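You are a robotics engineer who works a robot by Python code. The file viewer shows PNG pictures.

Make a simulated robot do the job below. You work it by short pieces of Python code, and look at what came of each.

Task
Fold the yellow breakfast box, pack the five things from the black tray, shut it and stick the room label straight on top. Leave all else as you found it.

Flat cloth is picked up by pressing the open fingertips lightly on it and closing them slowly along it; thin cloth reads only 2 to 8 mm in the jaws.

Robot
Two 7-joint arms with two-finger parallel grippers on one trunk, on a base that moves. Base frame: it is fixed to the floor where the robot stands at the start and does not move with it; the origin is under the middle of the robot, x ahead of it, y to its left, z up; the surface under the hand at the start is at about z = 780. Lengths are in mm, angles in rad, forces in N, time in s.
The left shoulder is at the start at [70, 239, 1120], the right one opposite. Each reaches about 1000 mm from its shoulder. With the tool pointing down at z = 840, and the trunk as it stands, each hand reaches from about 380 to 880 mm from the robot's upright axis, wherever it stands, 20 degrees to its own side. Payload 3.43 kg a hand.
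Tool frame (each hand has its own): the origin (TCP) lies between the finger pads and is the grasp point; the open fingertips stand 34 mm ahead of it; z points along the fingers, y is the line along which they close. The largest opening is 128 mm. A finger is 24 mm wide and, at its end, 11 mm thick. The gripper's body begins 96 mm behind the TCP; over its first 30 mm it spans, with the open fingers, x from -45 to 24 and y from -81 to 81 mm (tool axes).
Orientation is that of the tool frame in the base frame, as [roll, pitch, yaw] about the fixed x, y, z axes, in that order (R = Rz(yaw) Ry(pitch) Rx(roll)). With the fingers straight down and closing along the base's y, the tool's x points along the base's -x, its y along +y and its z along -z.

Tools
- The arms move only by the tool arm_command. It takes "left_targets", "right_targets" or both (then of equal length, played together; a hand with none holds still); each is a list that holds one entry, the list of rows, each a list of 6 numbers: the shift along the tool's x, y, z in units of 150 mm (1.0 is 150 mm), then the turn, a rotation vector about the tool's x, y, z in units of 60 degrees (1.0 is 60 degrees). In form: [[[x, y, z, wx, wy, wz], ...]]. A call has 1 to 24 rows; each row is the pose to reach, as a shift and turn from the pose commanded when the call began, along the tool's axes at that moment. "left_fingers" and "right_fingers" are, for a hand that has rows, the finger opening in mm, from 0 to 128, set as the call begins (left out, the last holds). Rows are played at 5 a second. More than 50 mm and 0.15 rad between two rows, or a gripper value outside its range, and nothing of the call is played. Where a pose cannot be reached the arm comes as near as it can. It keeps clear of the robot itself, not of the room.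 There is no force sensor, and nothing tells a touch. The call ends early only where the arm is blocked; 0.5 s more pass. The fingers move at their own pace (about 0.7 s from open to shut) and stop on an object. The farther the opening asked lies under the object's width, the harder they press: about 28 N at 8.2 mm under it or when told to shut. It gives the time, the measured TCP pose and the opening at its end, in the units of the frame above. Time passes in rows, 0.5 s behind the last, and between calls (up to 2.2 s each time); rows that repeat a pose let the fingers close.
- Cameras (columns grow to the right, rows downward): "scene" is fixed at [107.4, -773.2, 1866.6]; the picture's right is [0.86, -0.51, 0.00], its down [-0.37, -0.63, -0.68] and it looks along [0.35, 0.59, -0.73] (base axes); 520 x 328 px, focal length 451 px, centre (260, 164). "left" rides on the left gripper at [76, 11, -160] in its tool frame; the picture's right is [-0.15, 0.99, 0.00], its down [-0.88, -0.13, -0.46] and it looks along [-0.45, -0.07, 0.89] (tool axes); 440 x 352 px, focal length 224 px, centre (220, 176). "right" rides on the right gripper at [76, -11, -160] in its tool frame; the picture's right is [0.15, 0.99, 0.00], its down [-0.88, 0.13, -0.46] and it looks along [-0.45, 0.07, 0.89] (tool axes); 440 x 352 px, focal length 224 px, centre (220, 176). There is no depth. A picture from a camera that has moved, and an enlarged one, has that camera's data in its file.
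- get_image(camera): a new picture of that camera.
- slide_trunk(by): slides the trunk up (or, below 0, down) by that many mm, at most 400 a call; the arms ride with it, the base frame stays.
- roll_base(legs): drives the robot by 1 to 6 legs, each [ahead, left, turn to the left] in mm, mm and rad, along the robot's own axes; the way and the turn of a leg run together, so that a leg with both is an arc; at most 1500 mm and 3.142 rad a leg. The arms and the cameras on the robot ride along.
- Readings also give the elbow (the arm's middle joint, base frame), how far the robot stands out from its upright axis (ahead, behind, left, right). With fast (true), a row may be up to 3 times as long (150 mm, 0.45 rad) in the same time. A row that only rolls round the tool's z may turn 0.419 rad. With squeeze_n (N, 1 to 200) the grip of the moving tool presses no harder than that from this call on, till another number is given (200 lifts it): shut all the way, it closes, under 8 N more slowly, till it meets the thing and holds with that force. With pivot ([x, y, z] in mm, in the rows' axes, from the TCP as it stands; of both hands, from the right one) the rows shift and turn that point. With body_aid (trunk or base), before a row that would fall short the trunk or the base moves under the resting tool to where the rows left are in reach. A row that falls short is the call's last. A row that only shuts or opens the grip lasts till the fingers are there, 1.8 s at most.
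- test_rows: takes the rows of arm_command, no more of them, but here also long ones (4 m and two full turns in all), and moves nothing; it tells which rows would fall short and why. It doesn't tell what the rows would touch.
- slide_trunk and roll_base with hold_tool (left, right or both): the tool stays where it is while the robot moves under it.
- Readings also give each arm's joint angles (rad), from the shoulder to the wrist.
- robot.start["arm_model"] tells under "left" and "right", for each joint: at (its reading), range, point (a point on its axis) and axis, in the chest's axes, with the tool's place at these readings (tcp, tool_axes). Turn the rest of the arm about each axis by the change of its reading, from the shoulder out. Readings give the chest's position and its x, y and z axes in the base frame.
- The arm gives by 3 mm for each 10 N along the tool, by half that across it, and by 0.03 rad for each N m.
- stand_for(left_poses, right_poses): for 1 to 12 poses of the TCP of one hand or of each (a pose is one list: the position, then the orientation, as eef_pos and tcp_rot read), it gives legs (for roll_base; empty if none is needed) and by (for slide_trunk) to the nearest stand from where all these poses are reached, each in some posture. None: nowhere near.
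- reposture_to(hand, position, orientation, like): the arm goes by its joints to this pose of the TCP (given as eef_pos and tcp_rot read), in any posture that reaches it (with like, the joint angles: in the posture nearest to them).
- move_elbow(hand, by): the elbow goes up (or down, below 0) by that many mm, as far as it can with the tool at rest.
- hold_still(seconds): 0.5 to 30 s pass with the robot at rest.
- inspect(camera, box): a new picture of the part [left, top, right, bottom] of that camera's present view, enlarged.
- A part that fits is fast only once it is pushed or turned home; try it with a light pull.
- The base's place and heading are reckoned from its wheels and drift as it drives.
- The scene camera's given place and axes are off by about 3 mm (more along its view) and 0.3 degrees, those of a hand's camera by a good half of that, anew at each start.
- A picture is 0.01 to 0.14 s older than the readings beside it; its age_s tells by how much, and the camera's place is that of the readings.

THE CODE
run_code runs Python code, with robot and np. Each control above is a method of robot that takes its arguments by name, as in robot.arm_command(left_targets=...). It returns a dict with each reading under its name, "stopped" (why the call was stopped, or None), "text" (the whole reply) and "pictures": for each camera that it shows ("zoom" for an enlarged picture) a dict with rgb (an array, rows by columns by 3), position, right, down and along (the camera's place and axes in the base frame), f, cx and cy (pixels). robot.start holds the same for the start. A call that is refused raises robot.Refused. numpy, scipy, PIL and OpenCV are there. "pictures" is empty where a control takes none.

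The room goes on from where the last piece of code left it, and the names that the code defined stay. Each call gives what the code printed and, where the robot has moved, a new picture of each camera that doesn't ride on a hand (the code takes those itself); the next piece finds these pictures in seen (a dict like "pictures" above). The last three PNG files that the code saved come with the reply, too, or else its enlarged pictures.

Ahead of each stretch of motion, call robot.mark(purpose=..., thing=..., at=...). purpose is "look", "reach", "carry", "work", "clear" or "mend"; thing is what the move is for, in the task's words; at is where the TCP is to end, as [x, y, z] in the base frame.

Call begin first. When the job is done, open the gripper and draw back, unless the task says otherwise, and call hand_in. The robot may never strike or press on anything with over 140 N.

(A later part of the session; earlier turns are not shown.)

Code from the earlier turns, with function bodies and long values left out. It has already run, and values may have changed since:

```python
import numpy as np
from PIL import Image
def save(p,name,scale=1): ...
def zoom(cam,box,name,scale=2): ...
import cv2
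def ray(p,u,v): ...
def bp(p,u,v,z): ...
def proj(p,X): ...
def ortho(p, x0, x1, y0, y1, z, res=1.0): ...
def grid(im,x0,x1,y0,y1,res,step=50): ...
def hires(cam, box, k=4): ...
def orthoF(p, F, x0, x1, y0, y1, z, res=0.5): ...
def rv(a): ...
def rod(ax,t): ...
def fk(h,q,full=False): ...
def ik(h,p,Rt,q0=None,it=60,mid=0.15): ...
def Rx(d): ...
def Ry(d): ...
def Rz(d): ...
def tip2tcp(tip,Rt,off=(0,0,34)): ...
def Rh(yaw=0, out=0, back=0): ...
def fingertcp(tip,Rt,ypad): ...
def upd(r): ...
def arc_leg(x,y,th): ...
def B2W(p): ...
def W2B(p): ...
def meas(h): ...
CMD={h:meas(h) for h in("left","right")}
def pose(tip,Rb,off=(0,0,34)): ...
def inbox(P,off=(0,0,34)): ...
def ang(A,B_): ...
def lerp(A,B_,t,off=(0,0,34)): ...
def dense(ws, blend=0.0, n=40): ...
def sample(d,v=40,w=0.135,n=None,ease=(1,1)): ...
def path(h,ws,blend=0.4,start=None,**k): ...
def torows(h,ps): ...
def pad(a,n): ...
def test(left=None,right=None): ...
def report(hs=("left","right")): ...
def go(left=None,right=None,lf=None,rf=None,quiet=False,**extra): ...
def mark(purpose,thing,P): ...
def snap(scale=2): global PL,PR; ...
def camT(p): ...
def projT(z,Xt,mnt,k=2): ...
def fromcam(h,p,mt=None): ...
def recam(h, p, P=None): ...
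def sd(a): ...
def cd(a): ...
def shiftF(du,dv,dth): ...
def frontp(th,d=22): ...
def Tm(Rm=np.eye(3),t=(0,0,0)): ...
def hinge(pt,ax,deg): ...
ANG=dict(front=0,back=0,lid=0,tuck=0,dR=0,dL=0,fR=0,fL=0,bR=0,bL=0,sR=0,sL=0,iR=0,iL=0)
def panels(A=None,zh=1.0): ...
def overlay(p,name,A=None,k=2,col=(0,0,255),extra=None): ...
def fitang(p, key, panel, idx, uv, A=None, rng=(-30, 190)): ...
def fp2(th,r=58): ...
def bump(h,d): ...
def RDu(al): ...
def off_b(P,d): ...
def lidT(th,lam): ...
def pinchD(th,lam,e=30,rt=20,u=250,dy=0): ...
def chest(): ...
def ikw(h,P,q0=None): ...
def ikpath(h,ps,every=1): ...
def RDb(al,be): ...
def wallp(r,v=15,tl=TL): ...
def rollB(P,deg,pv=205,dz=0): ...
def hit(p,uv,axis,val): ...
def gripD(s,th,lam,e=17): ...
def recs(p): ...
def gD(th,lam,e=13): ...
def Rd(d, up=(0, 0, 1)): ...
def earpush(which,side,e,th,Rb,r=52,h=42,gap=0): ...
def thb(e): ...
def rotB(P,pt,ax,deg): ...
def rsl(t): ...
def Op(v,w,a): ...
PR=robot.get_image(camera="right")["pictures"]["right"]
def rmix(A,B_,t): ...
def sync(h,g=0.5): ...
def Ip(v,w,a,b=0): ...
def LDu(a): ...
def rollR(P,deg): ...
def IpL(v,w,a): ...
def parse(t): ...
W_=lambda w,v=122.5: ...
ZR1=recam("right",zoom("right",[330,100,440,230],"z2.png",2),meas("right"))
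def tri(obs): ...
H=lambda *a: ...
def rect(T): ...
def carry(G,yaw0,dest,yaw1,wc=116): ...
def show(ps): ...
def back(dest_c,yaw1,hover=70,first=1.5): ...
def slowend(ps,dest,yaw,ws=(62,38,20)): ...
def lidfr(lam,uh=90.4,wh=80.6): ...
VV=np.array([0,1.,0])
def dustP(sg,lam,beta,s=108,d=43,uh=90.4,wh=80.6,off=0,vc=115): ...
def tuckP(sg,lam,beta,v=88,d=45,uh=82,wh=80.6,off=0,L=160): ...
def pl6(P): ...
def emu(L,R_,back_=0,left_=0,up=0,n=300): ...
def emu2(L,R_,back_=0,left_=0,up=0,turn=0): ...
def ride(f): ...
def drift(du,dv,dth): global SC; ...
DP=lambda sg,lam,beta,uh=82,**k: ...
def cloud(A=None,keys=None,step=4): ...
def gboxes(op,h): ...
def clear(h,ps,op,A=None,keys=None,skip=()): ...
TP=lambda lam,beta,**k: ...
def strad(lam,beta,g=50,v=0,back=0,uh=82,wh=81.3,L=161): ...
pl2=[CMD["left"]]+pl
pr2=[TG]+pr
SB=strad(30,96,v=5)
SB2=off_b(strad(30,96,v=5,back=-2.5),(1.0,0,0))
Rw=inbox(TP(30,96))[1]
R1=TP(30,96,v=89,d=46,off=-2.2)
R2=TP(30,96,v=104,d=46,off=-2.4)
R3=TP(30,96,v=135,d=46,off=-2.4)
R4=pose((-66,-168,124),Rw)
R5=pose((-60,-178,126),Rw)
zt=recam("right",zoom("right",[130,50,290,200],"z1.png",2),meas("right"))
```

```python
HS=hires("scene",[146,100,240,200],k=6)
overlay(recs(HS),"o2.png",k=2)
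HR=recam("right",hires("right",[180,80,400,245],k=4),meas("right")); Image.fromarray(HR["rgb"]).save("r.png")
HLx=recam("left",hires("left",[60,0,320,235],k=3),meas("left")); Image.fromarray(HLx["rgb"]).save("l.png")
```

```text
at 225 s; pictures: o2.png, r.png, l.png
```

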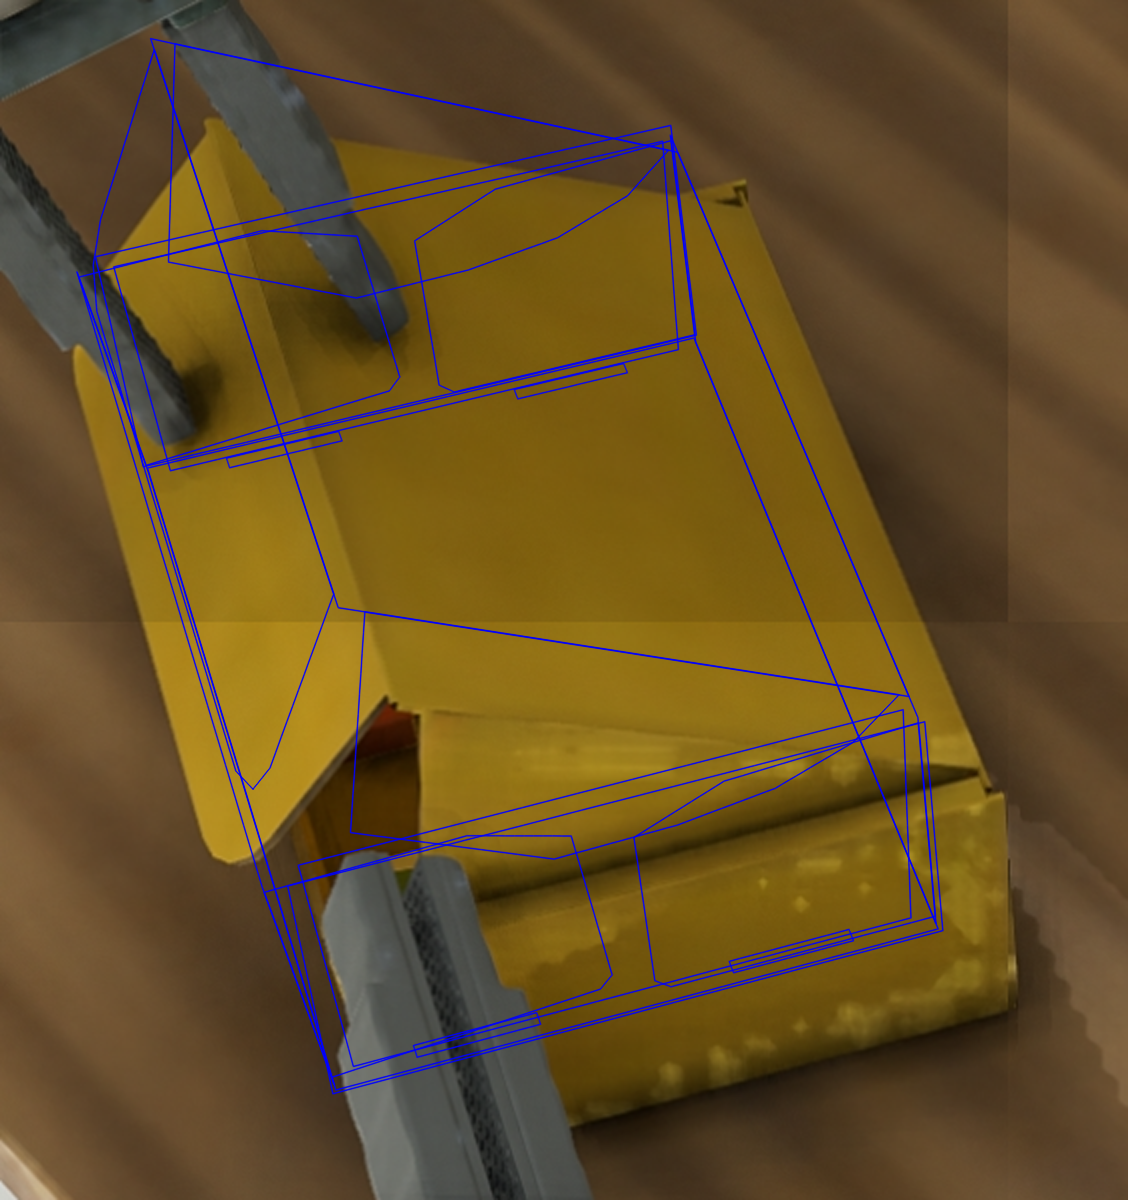

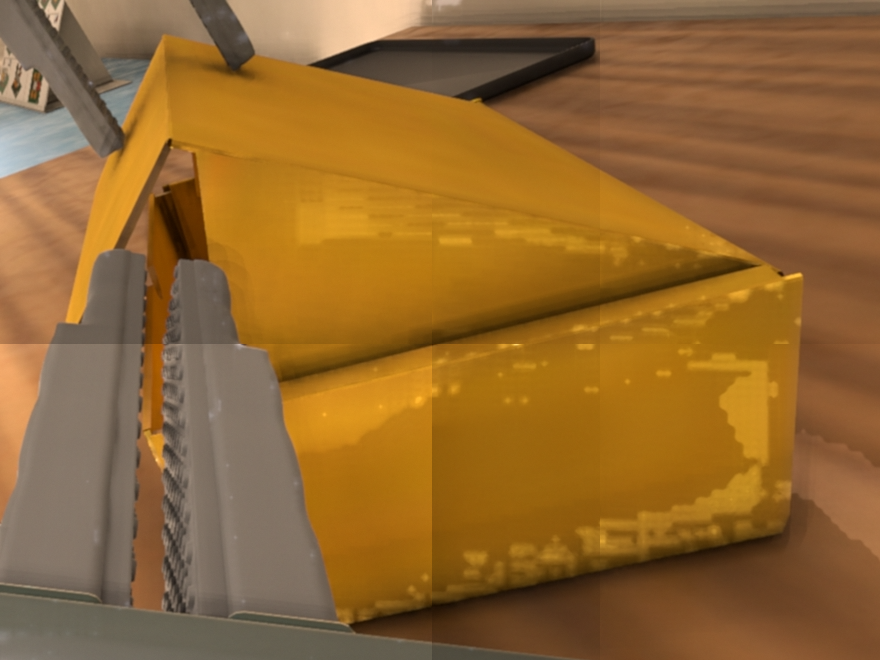

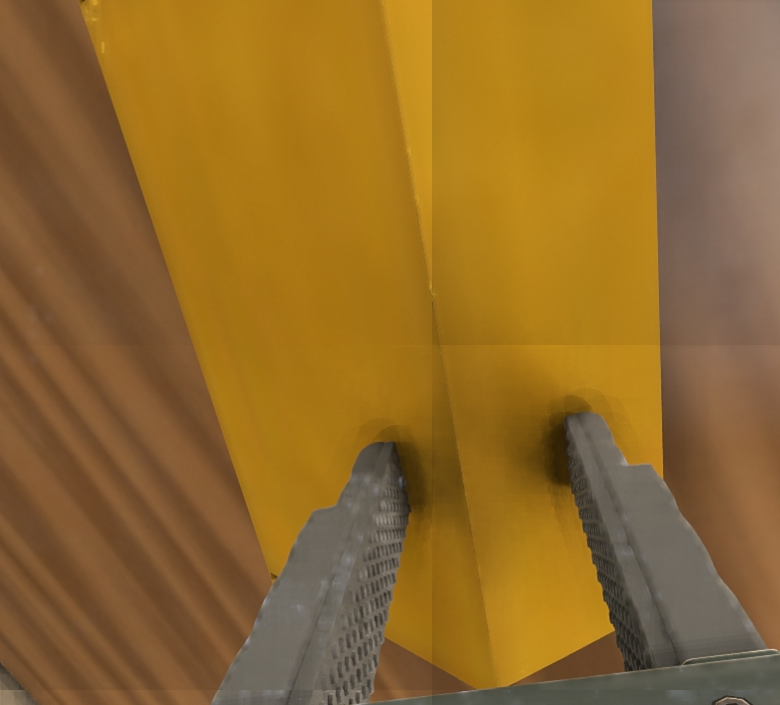

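```python
q=recs(HS)
for nm,a,b in(("rear top R",(1003/2,794/2),(801,273)),("rear bot R",(1011/2,1010/2),(788,533)),("lid cor R",(393/2,701/2),(171,144)),("lid cor L",(211/2,120/2),(165,37)),("rear top L",(746/2,181/2),(484,100)),("dust root",(420/2,712/2),(194,153)),("hinge R",(981/2,771/2),(760,264))):
    X,e=tri([(q,a),(HR,b)]); print(nm,X.round(1),e)
print("front top R",hit(HR,(147,433),2,83).round(1),"front top L",hit(HR,(165,187),2,83).round(1))
print("lid cor L (left cam)",tri([(HLx,(497,689)),(HR,(165,37))]))
for uv in((652,10),(661,460)): print("tuck tip",[hit(HLx,uv,2,w).round(1) for w in(96,100,104)])
print("tuck tip R",tri([(q,(216/2,861/2)),(HLx,(652,10))]))
```

```text
rear top R [  94.3 -159.7   84. ] [0.6, 0.6]
rear bot R [  91.1 -164.7    6. ] [1.1, 1.1]
lid cor R [ -50.1 -142.9  153.4] [0.3, 0.3]
lid cor L [-47.8  84.3 153.9] [0.3, 0.3]
rear top L [98.  95.5 81. ] [1.0, 1.0]
dust root [ -44.8 -145.7  150.4] [0.0, 0.0]
hinge R [  91.4 -148.6   82.9] [0.0, 0.0]
front top R [ -76.1 -158.8   83. ] front top L [-67.5  89.2  83. ]
lid cor L (left cam) (array([-47.9107619 ,  78.49083916, 154.5741324 ]), [0.1, 0.1])
tuck tip [array([ -98.8, -106.6,   96. ]), array([ -99.2, -106. ,  100. ]), array([ -99.6, -105.4,  104. ])]
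tuck tip [array([-98.1,  20.2,  96. ]), array([-98.5,  18.5, 100. ]), array([-98.9,  16.8, 104. ])]
tuck tip R (array([ -97.59379425, -109.07724051,   79.26794163]), [0.3, 0.3])
at 225 s; pictures: none, as the robot has not moved
```

```python
shiftF(11.3,-31.3,-0.6); ANG.update(lid=63.5,tuck=75,back=90)
overlay(recs(HS),"o2.png",k=2); overlay(HR,"r.png",k=1); overlay(HLx,"l.png",k=1)
report()
RS=Rd((0,-0.45,0.89),(0,1,0)); vB=inbox(CMD["left"])[0][1]
BS=pose((96,vB-8,58),RS); print(inbox(BS)[1].round(2))
Rc=inbox(CMD["right"])[1]
ws=[pose((-10,-165,128),rmix(Rc,RS,.25)),pose((115,-125,112),rmix(Rc,RS,.7)),pose((118,vB-20,74),RS),pose((108,vB-10,60),RS),BS]
pr=path("right",ws,v=40,w=0.14,blend=0.35); show(pr); test(right=pr); print(clear("right",pr,1))
```

```text
left tip [-61.2  34.  137.9] meas-cmd [-1.8 -1.7  2.7] rot [-0.001 -0.001  0.002] open 49.9 q [ 2.01  0.14 -2.22  1.93 -1.69  0.93  0.22]
right tip [ -71.4 -148.2  126.7] meas-cmd [-1.9 -0.7  0.7] rot [-0.001 -0.    -0.009] open 6.3 q [ 0.78  0.93 -1.16  1.42 -0.27  1.13 -1.49]
[[ 0.    1.   -0.  ]
 [ 0.89 -0.    0.45]
 [ 0.45  0.   -0.89]]
[[-56, -152, 126], [-28, -160, 127], [2, -159, 126], [33, -151, 122], [66, -141, 118], [95, -126, 113], [113, -97, 105], [116, -62, 95], [117, -26, 85], [117, 9, 74], [107, 25, 61], [96, 28, 58]]
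n 12 every row is in reach
[(34.2, 'dR', 'f+'), (40.5, 'lid', 'f-'), (40.4, 'dR', 'f-'), (35.7, 'lid', 'f-'), (30.5, 'sR', 'f+'), (22.3, 'sR', 'f-'), (22.8, 'back', 'f-'), (21.5, 'back', 'f-'), (21.7, 'back', 'f-'), (21.5, 'back', 'f-'), (7.7, 'lid', 'F-'), (1.0, 'back', 'f-')]
at 225 s; pictures: scene, o2.png, r.png, l.png
```

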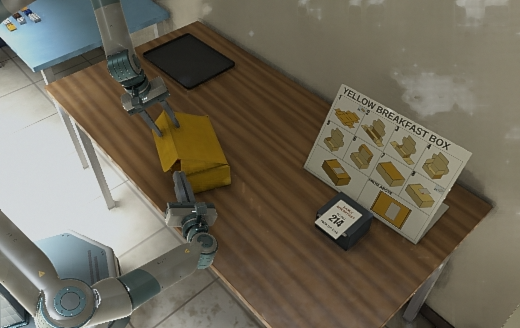

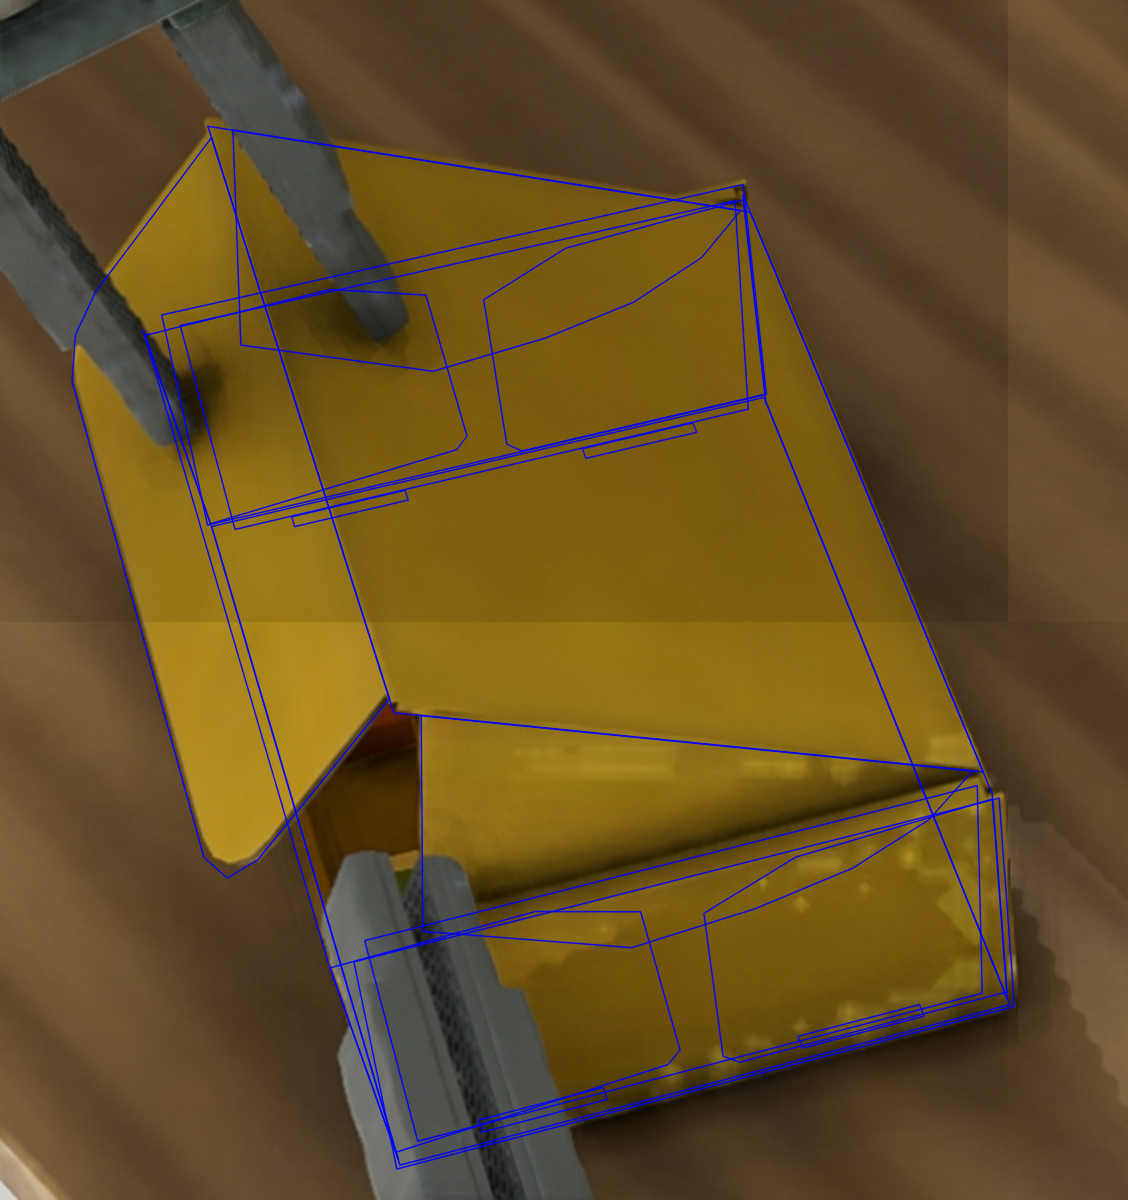

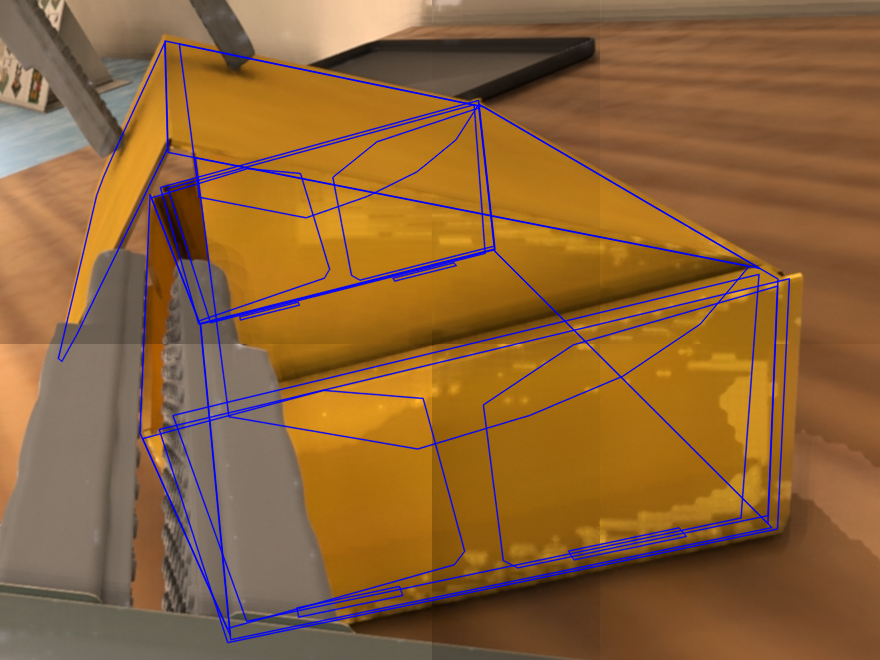

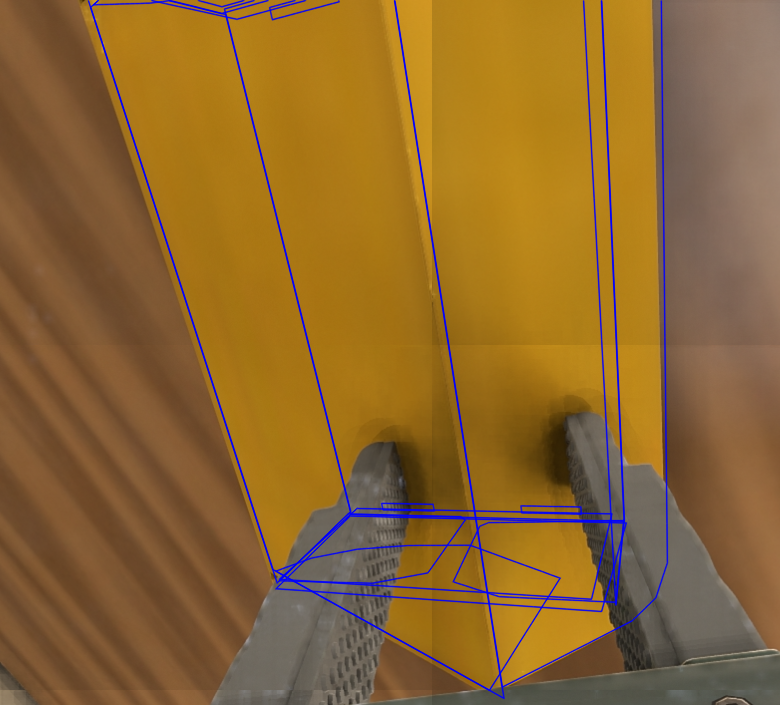

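```python
BS=pose((95,vB-6,58),RS)
pr=pr[:-2]+[pose((109,26,62),RS),pose((99,28,58.5),RS),BS]
mark("mend","yellow breakfast box: hold it from behind",BS)
go(right=pr,rf=0); snap()
overlay(recam("left",PL,meas("left")),"l.png"); overlay(recam("right",PR,meas("right")),"r.png")
```

```text
EXTRA: ["right joints allow a turn about the tool's z of: [4.363, -2.094]"]
left tip [-60.9  34.  137.3] meas-cmd [-1.5 -1.7  2.1] rot [-0.001 -0.001  0.002] open 50.1 q [ 2.02  0.14 -2.22  1.93 -1.68  0.94  0.22]
right tip [95.3 29.9 58.7] meas-cmd [0.2 0.1 0.7] rot [ 0.004  0.001 -0.01 ] open 0.0 q [ 1.45  0.3  -1.72  1.07 -1.21  1.04 -0.91]
at 229 s; pictures: scene, l.png, r.png
```

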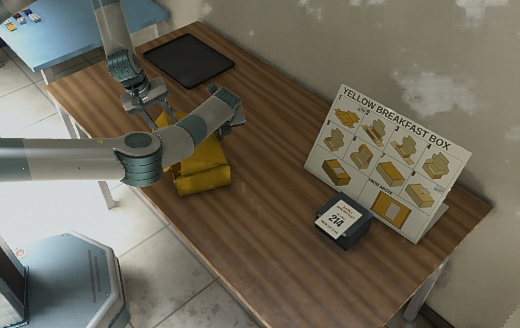

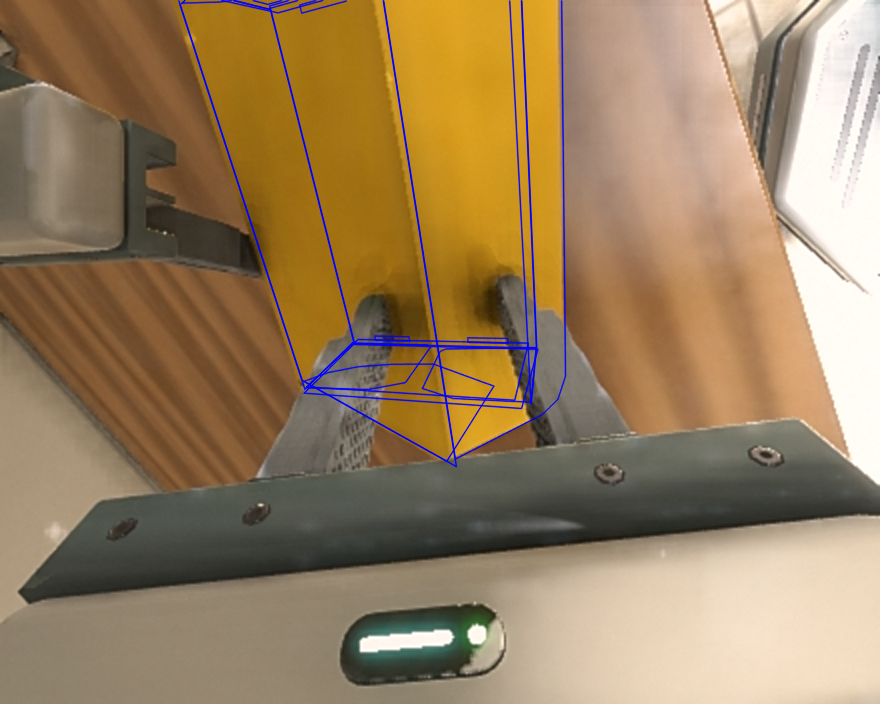

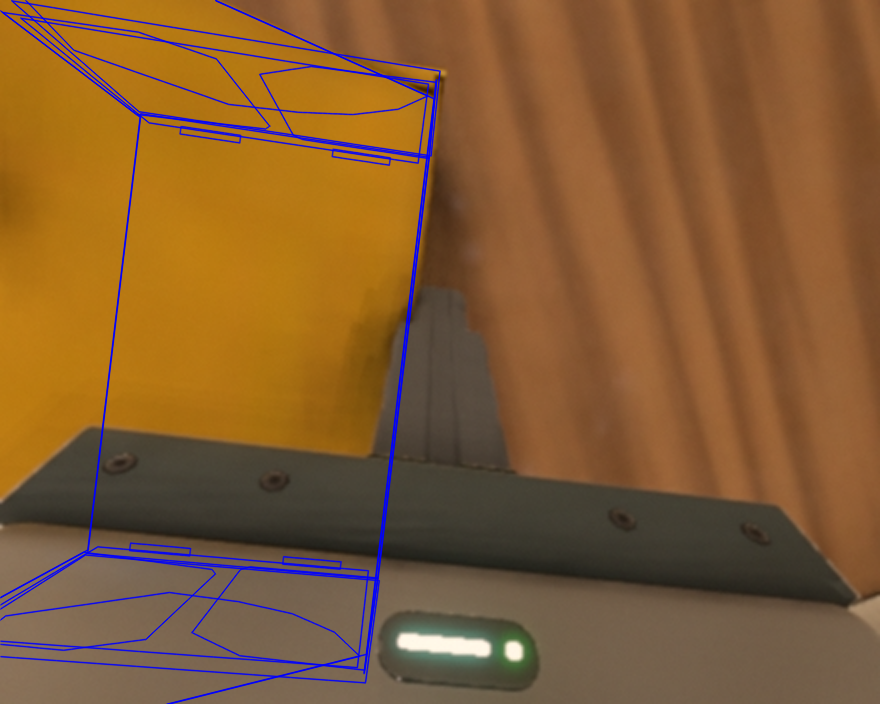

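```python
L0=CMD["left"]
pl=[off_b(L0,d) for d in((3,0,4.5),(9,0,6),(15,0,5),(19,0,3.2))]
mark("work","yellow breakfast box: tuck the flap inside the front wall",pl[-1])
go(left=pl); snap()
ANG.update(lid=60,tuck=104)
overlay(recam("left",PL,meas("left")),"l.png")
HS=hires("scene",[146,100,240,200],k=6); overlay(recs(HS),"o2.png",k=2)
zoom("left",[180,0,300,160],"z1.png",2)
```

```text
EXTRA: ["left joints allow a turn about the tool's z of: [3.142, -2.967]"]
left tip [-43.1  34.7 139.4] meas-cmd [-2.6 -0.9  1.1] rot [-0.002  0.003 -0.002] open 50.6 q [ 2.    0.14 -2.21  1.87 -1.64  0.94  0.14]
right tip [96.2 28.7 60.1] meas-cmd [ 1.1 -1.   2.1] rot [ 0.002 -0.001 -0.009] open 0.0 q [ 1.45  0.3  -1.72  1.08 -1.21  1.03 -0.91]
at 230 s; pictures: scene, l.png, o2.png, z1.png
```

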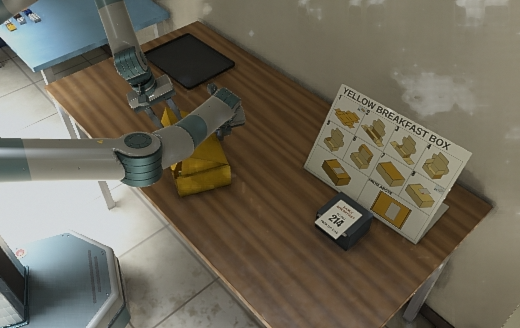

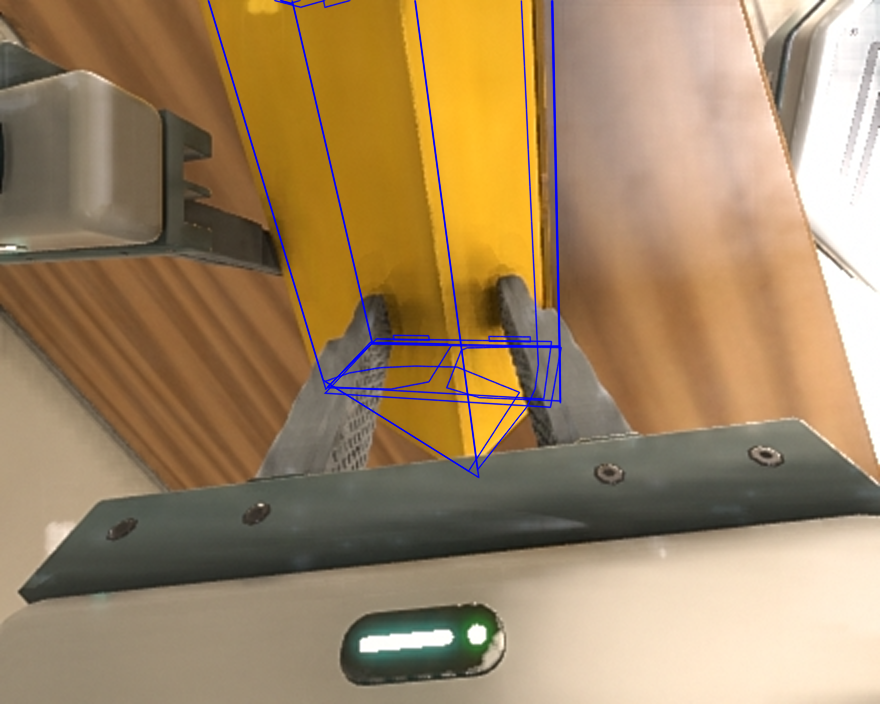

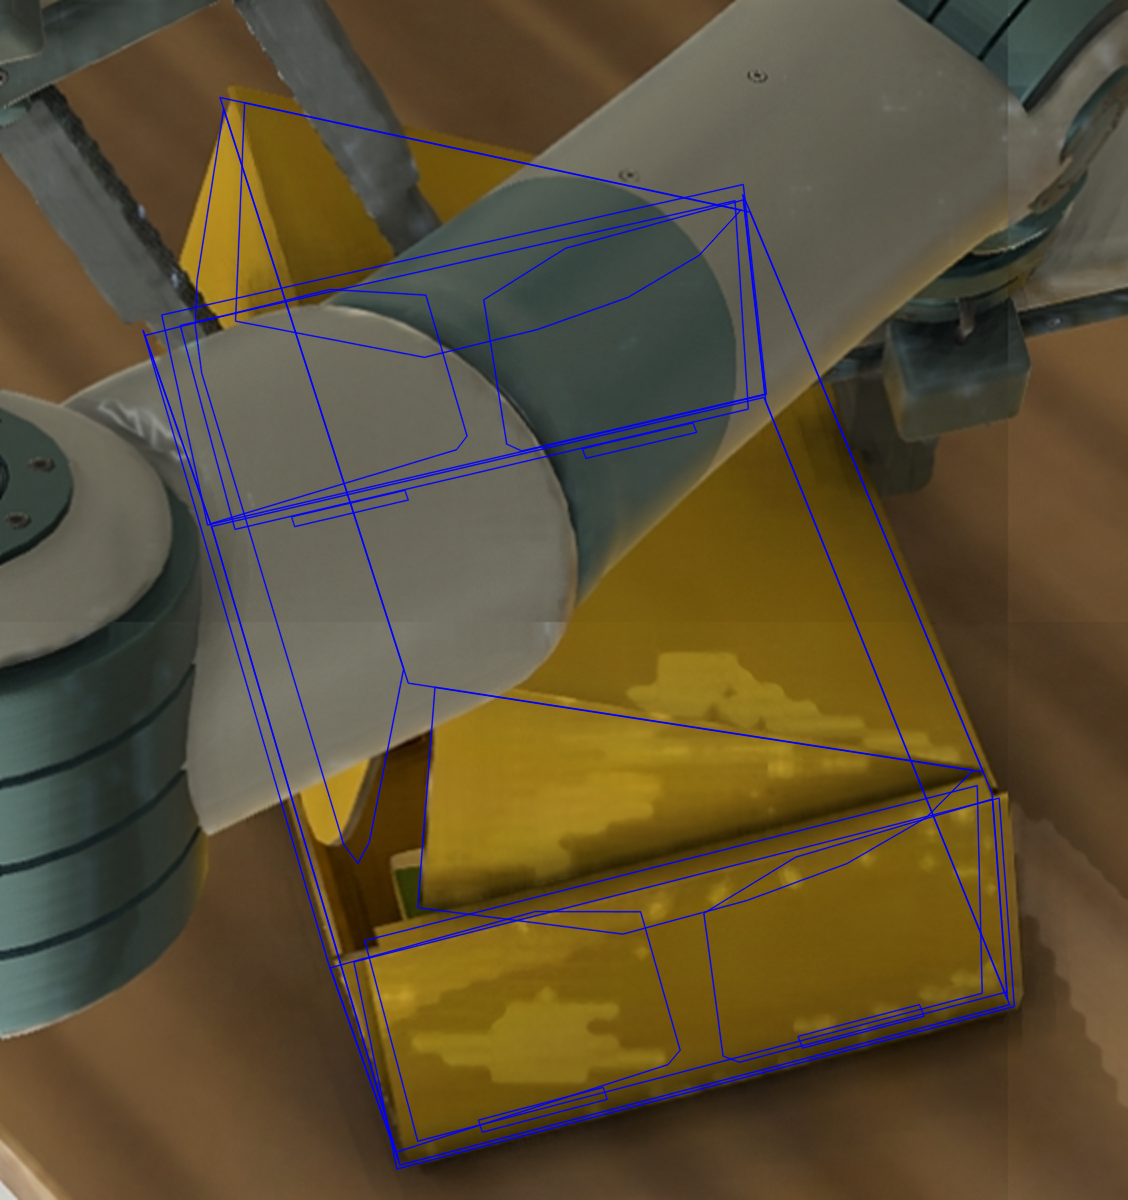

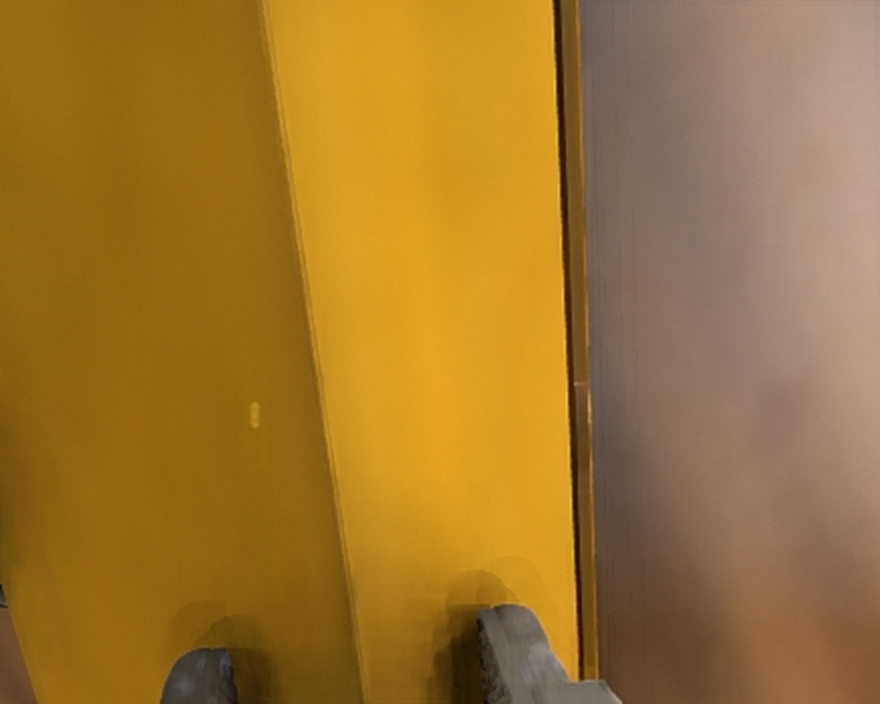

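```python
shiftF(2,0,0)
def AP(lam,sA,tau,v=35.5,g=50):
    Hh,es,en=lidfr(lam,82,82); A=Hh+sA*es-1.6*en+v*VV; t=np.radians(tau); c=np.array([np.cos(t),0,np.sin(t)]); z=np.array([np.sin(t),0,-np.cos(t)]); x=-VV
    return pose(A-g/2*c,np.array([x,np.cross(z,x),z]).T)
print(inbox(CMD["left"])[0].round(1))
ws=[off_b(CMD["left"],(1.8,0,-2.5)),AP(27.5,115.5,18),AP(24.5,115.5,18),AP(21.5,116,18)]
print([inbox(p)[0].round(1).tolist() for p in ws])
go(left=ws); snap()
ANG.update(lid=68.5,tuck=104)
overlay(recam("left",PL,meas("left")),"l.png")
zoom("scene",[146,140,206,200],"z2.png",2)
zoom("left",[180,0,300,160],"z1.png",2)
```

```text
[-42.4  35.7 138.3]
[[-40.6, 35.7, 135.8], [-43.5, 35.5, 129.0], [-46.2, 35.5, 123.6], [-49.1, 35.5, 118.3]]
EXTRA: ["left joints allow a turn about the tool's z of: [3.142, -2.967]"]
left tip [-49.6  33.6 121.7] meas-cmd [-0.5 -1.6  3.4] rot [-0.007 -0.002 -0.002] open 50.7 q [ 1.98  0.14 -2.22  1.89 -1.7   0.93  0.19]
right tip [94.3 28.6 60.1] meas-cmd [ 1.1 -1.1  2.1] rot [ 0.002 -0.001 -0.01 ] open 0.0 q [ 1.45  0.3  -1.72  1.08 -1.21  1.03 -0.91]
at 231 s; pictures: scene, l.png, z2.png, z1.png
```

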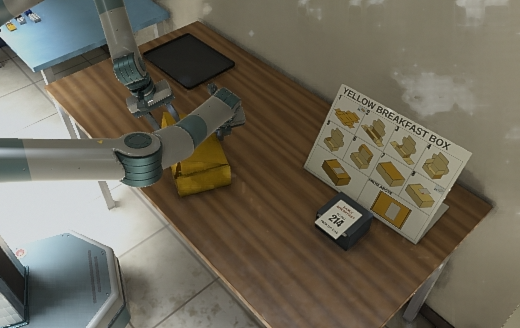

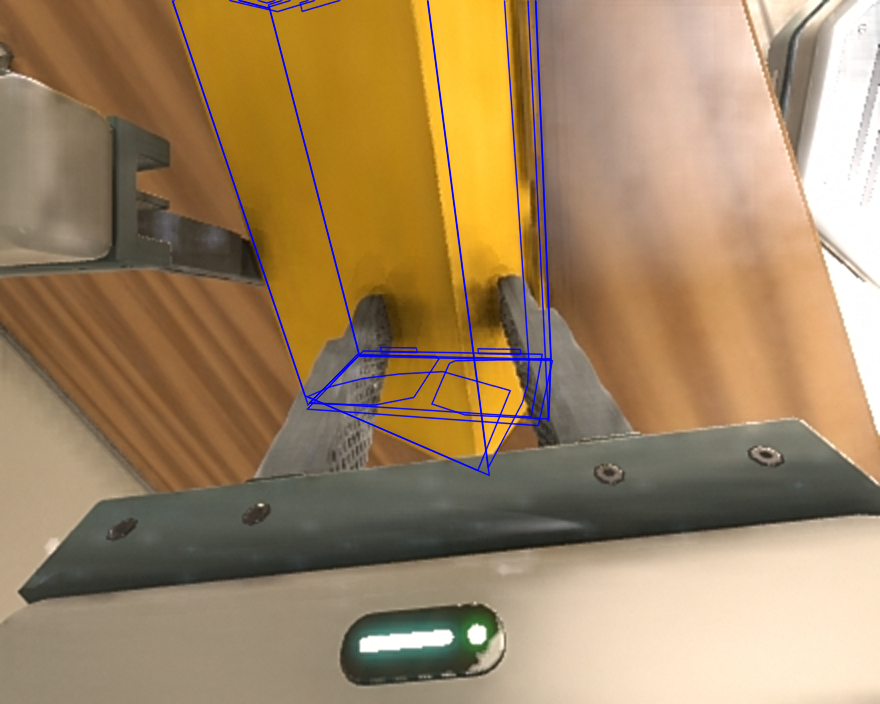

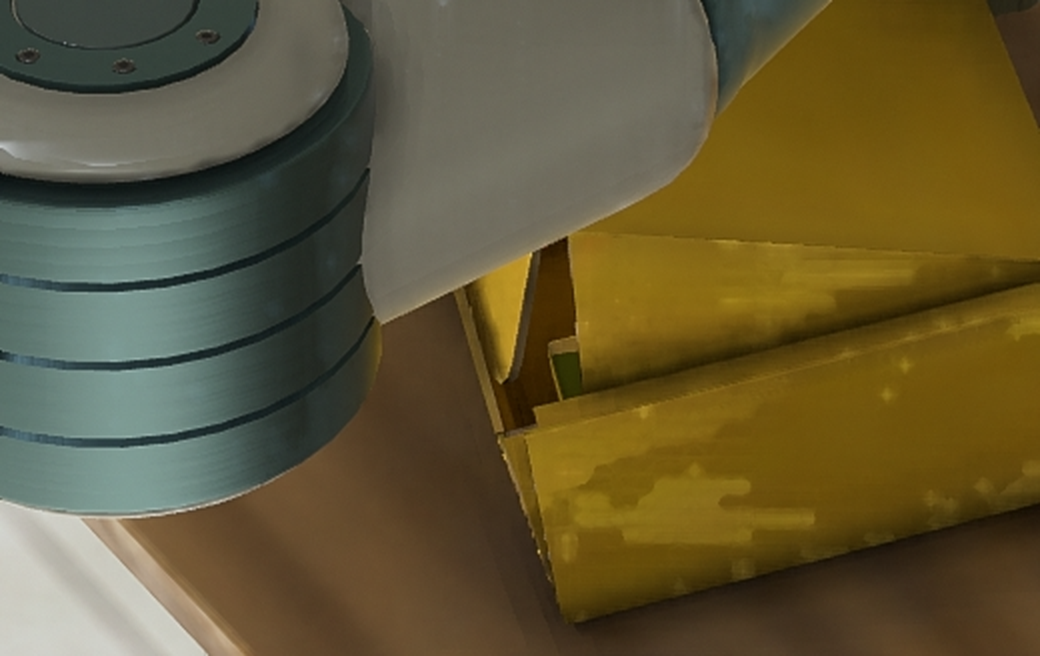

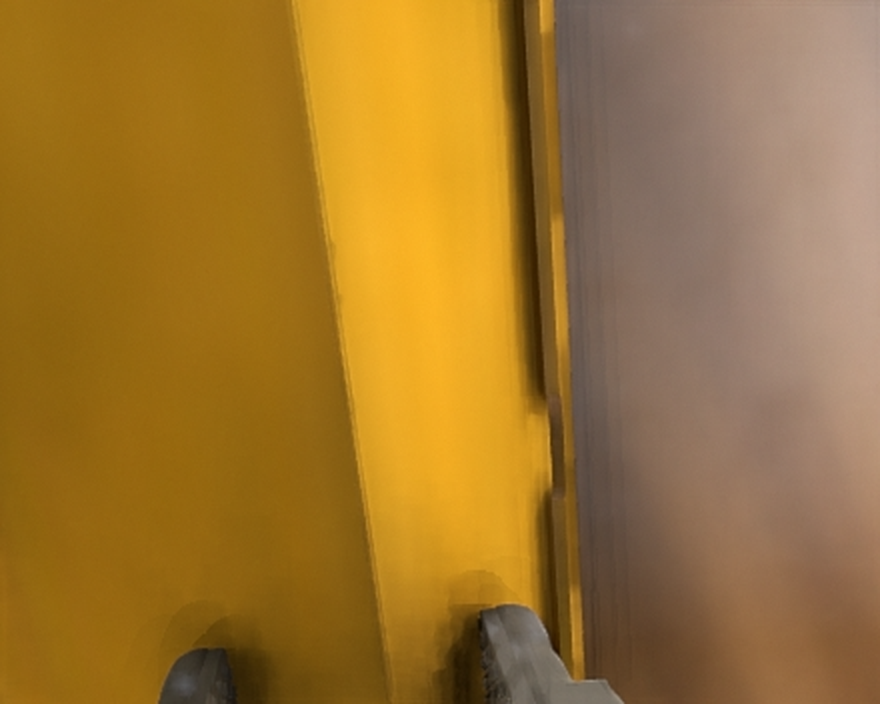

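```python
ws=[AP(18,117.5,15),AP(13,121,10),AP(8,125,5),AP(3.5,128.5,1.5),AP(0.5,130,0),AP(-0.7,130,0)]
mark("work","yellow breakfast box: shut the lid",ws[-1])
go(left=ws); snap()
ANG.update(lid=90,tuck=88)
overlay(recam("left",PL,meas("left")),"l.png")
zoom("scene",[150,130,240,200],"z2.png",2)
```

```text
EXTRA: ["left joints allow a turn about the tool's z of: [2.793, -3.491]"]
left tip [-73.9  35.2  85.3] meas-cmd [-0.9 -0.3  3.3] rot [-0.001 -0.002  0.   ] open 50.0 q [ 1.84  0.16 -2.16  1.68 -1.33  1.01 -0.2 ]
right tip [94.5 28.8 59.2] meas-cmd [ 1.4 -1.   1.2] rot [ 0.004  0.001 -0.01 ] open 0.0 q [ 1.45  0.3  -1.72  1.08 -1.21  1.03 -0.91]
at 233 s; pictures: scene, r.png, l.png, z2.png
```

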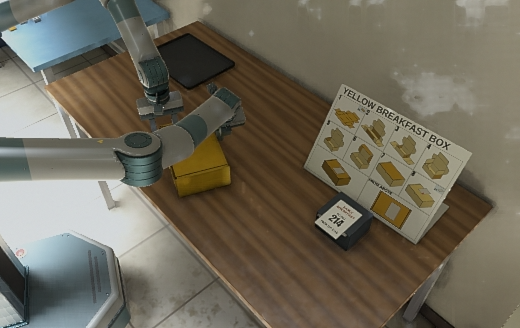

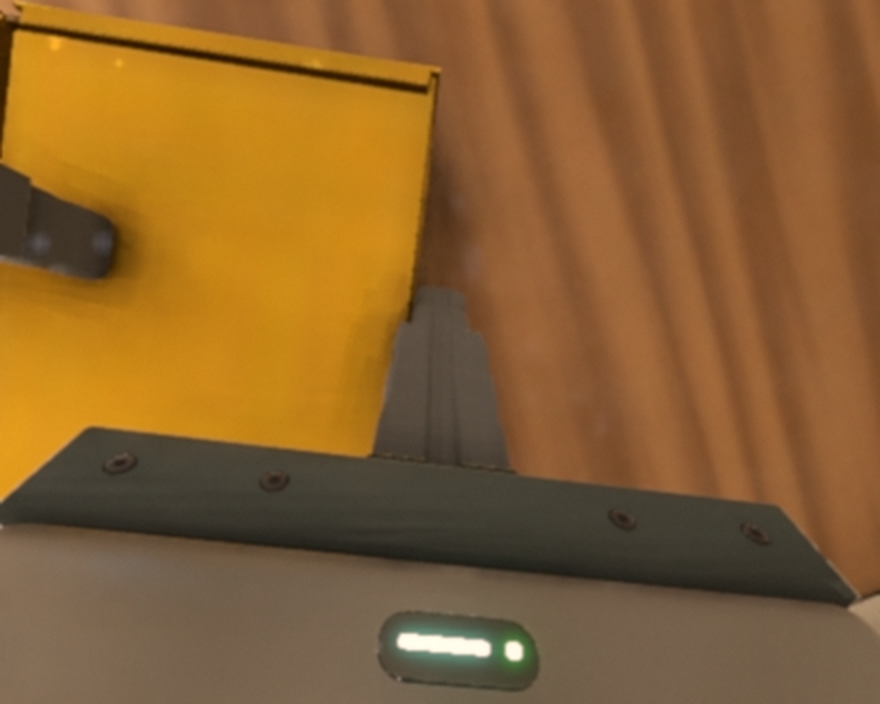

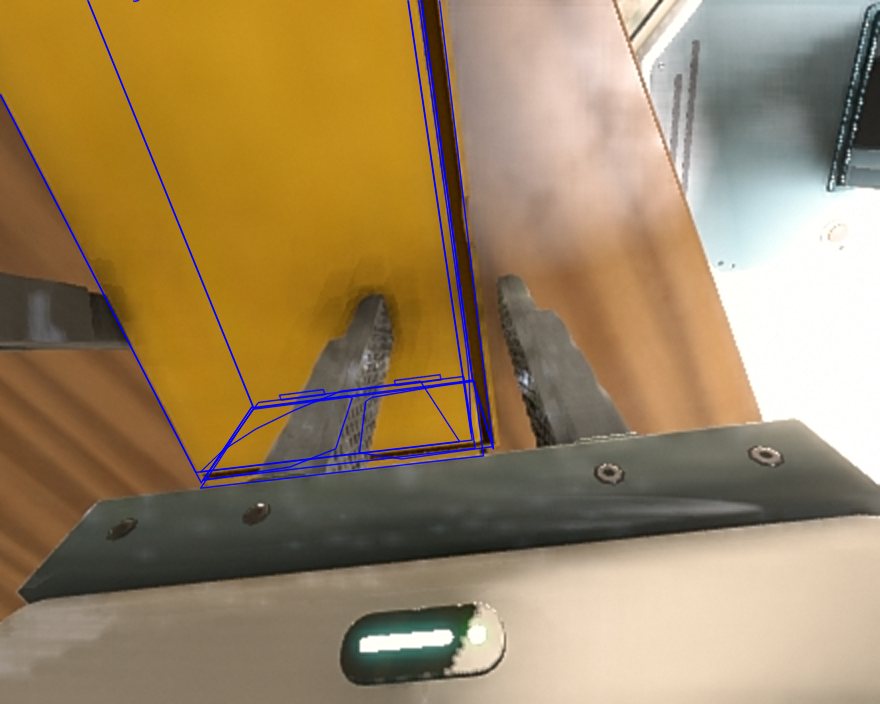

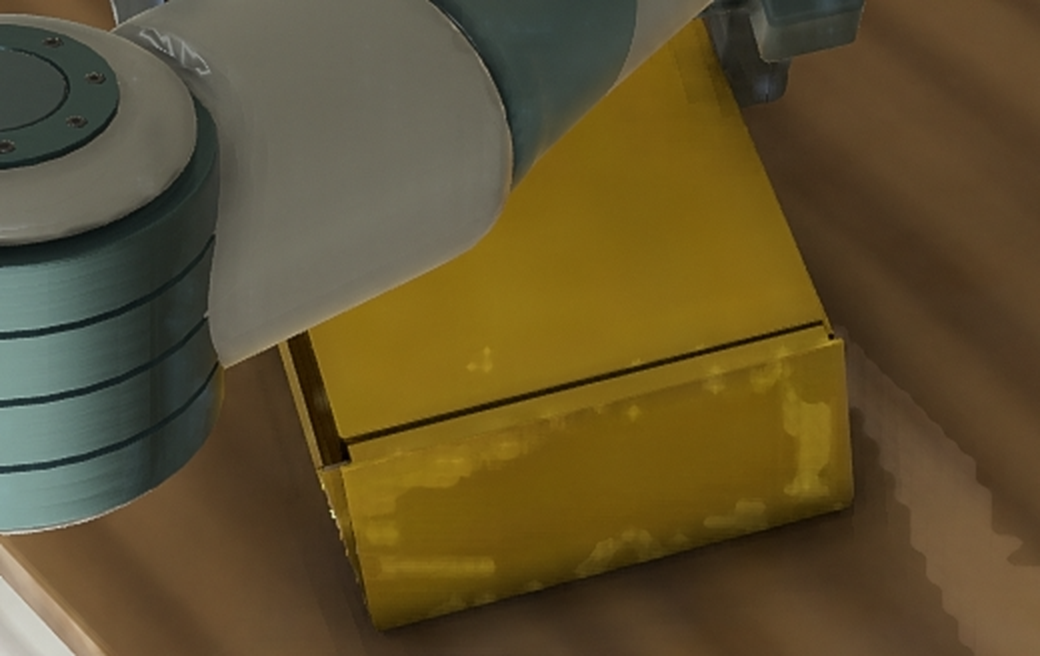

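```python
Lp=off_b(CMD["left"],(0,0,-4.5))
go(left=[Lp,Lp],quiet=True); report(("left",))
Lu=pose((-78,40,125),inbox(Lp)[1])
mark("clear","yellow breakfast box: lid",Lu)
go(left=path("left",[Lu],v=20)); snap()
zoom("scene",[150,130,240,200],"z2.png",2)
```

```text
EXTRA: ["left joints allow a turn about the tool's z of: [2.793, -3.491]"]
left tip [-72.9  32.7  80.1] meas-cmd [ 0.1 -2.7  2.6] rot [-0.001 -0.002  0.   ] open 49.8 q [ 1.84  0.16 -2.16  1.68 -1.34  1.01 -0.2 ]
EXTRA: ["left joints allow a turn about the tool's z of: [2.793, -3.491]"]
left tip [-78.1  39.2 126.1] meas-cmd [-0.1 -0.8  1.1] rot [-0.001 -0.     0.   ] open 49.8 q [ 1.92  0.18 -2.13  1.72 -1.27  1.05 -0.22]
right tip [94.6 28.7 59.2] meas-cmd [ 1.5 -1.1  1.2] rot [ 0.004  0.001 -0.01 ] open 0.0 q [ 1.45  0.3  -1.72  1.08 -1.21  1.03 -0.91]
at 235 s; pictures: scene, l.png, r.png, z2.png
```

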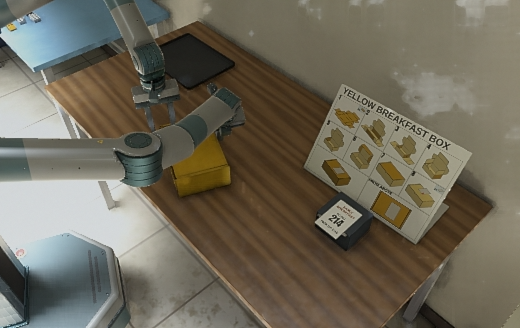

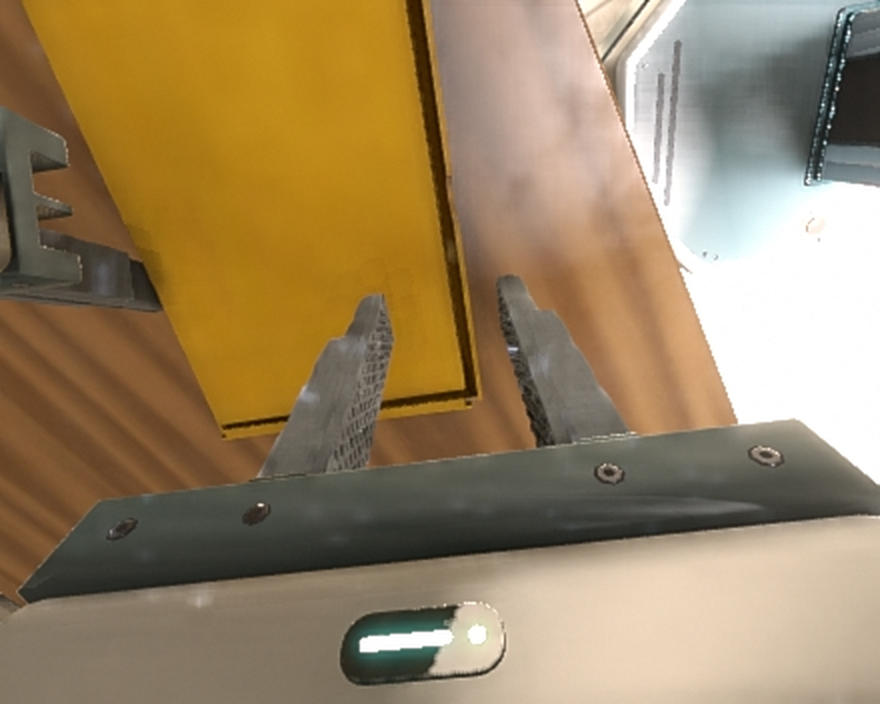

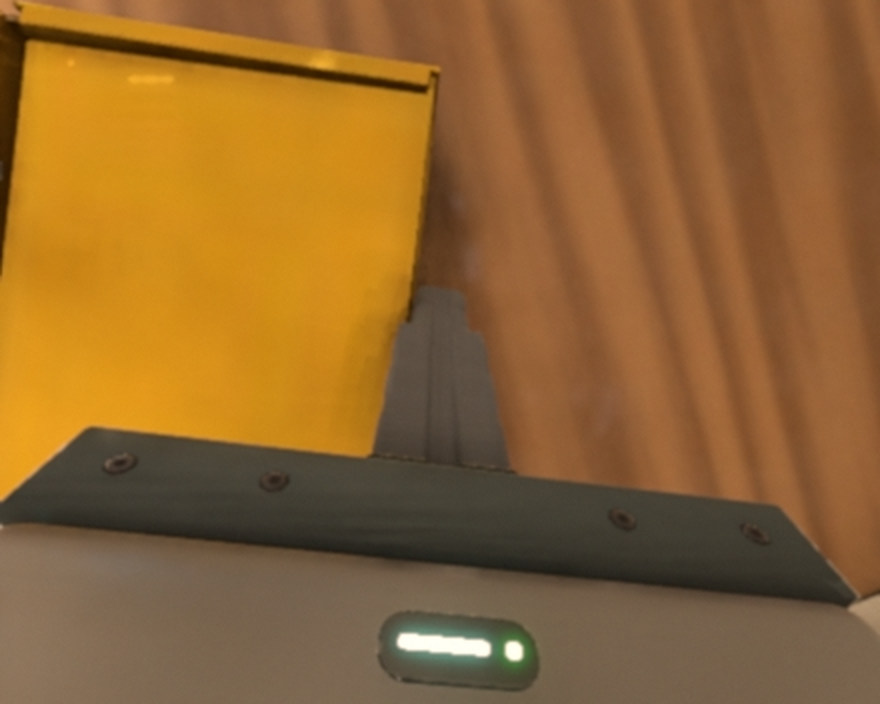

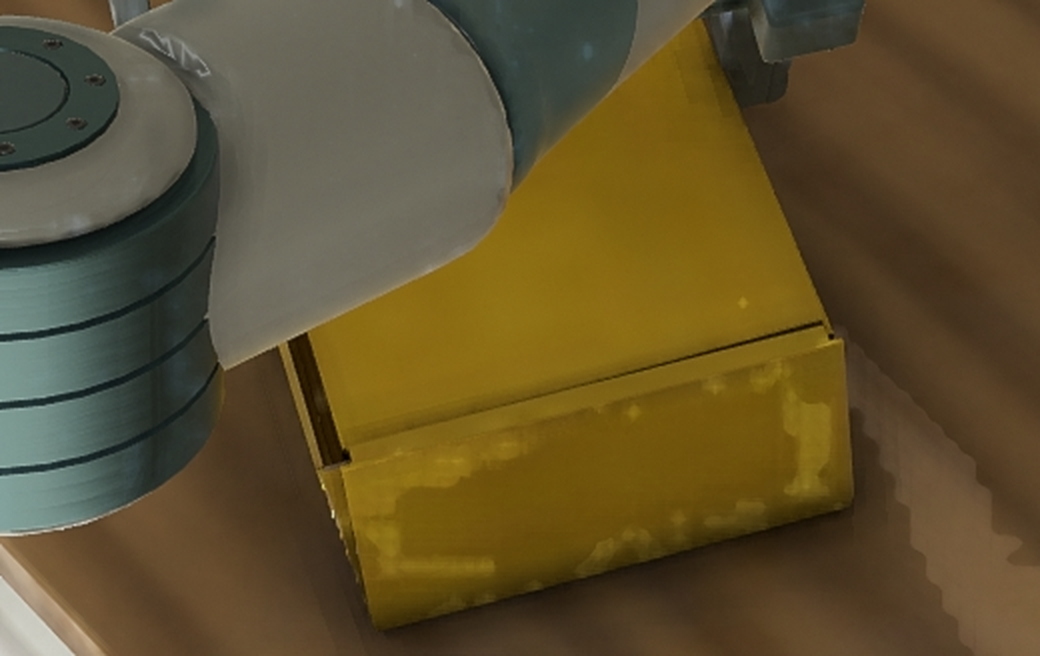

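```python
HD=hires("scene",[304,186,384,256],k=6)
Image.fromarray(cv2.resize(HD["rgb"],None,fx=2,fy=2,interpolation=cv2.INTER_CUBIC)).save("t.png")
HC=hires("scene",[360,170,440,240],k=6)
Image.fromarray(cv2.resize(HC["rgb"],None,fx=2,fy=2,interpolation=cv2.INTER_CUBIC)).save("c.png")
Image.fromarray(cv2.resize(ZR1["rgb"].astype(np.uint8),None,fx=2,fy=2,interpolation=cv2.INTER_CUBIC)).save("z1.png")
```

```text
at 235 s; pictures: t.png, c.png, z1.png
```

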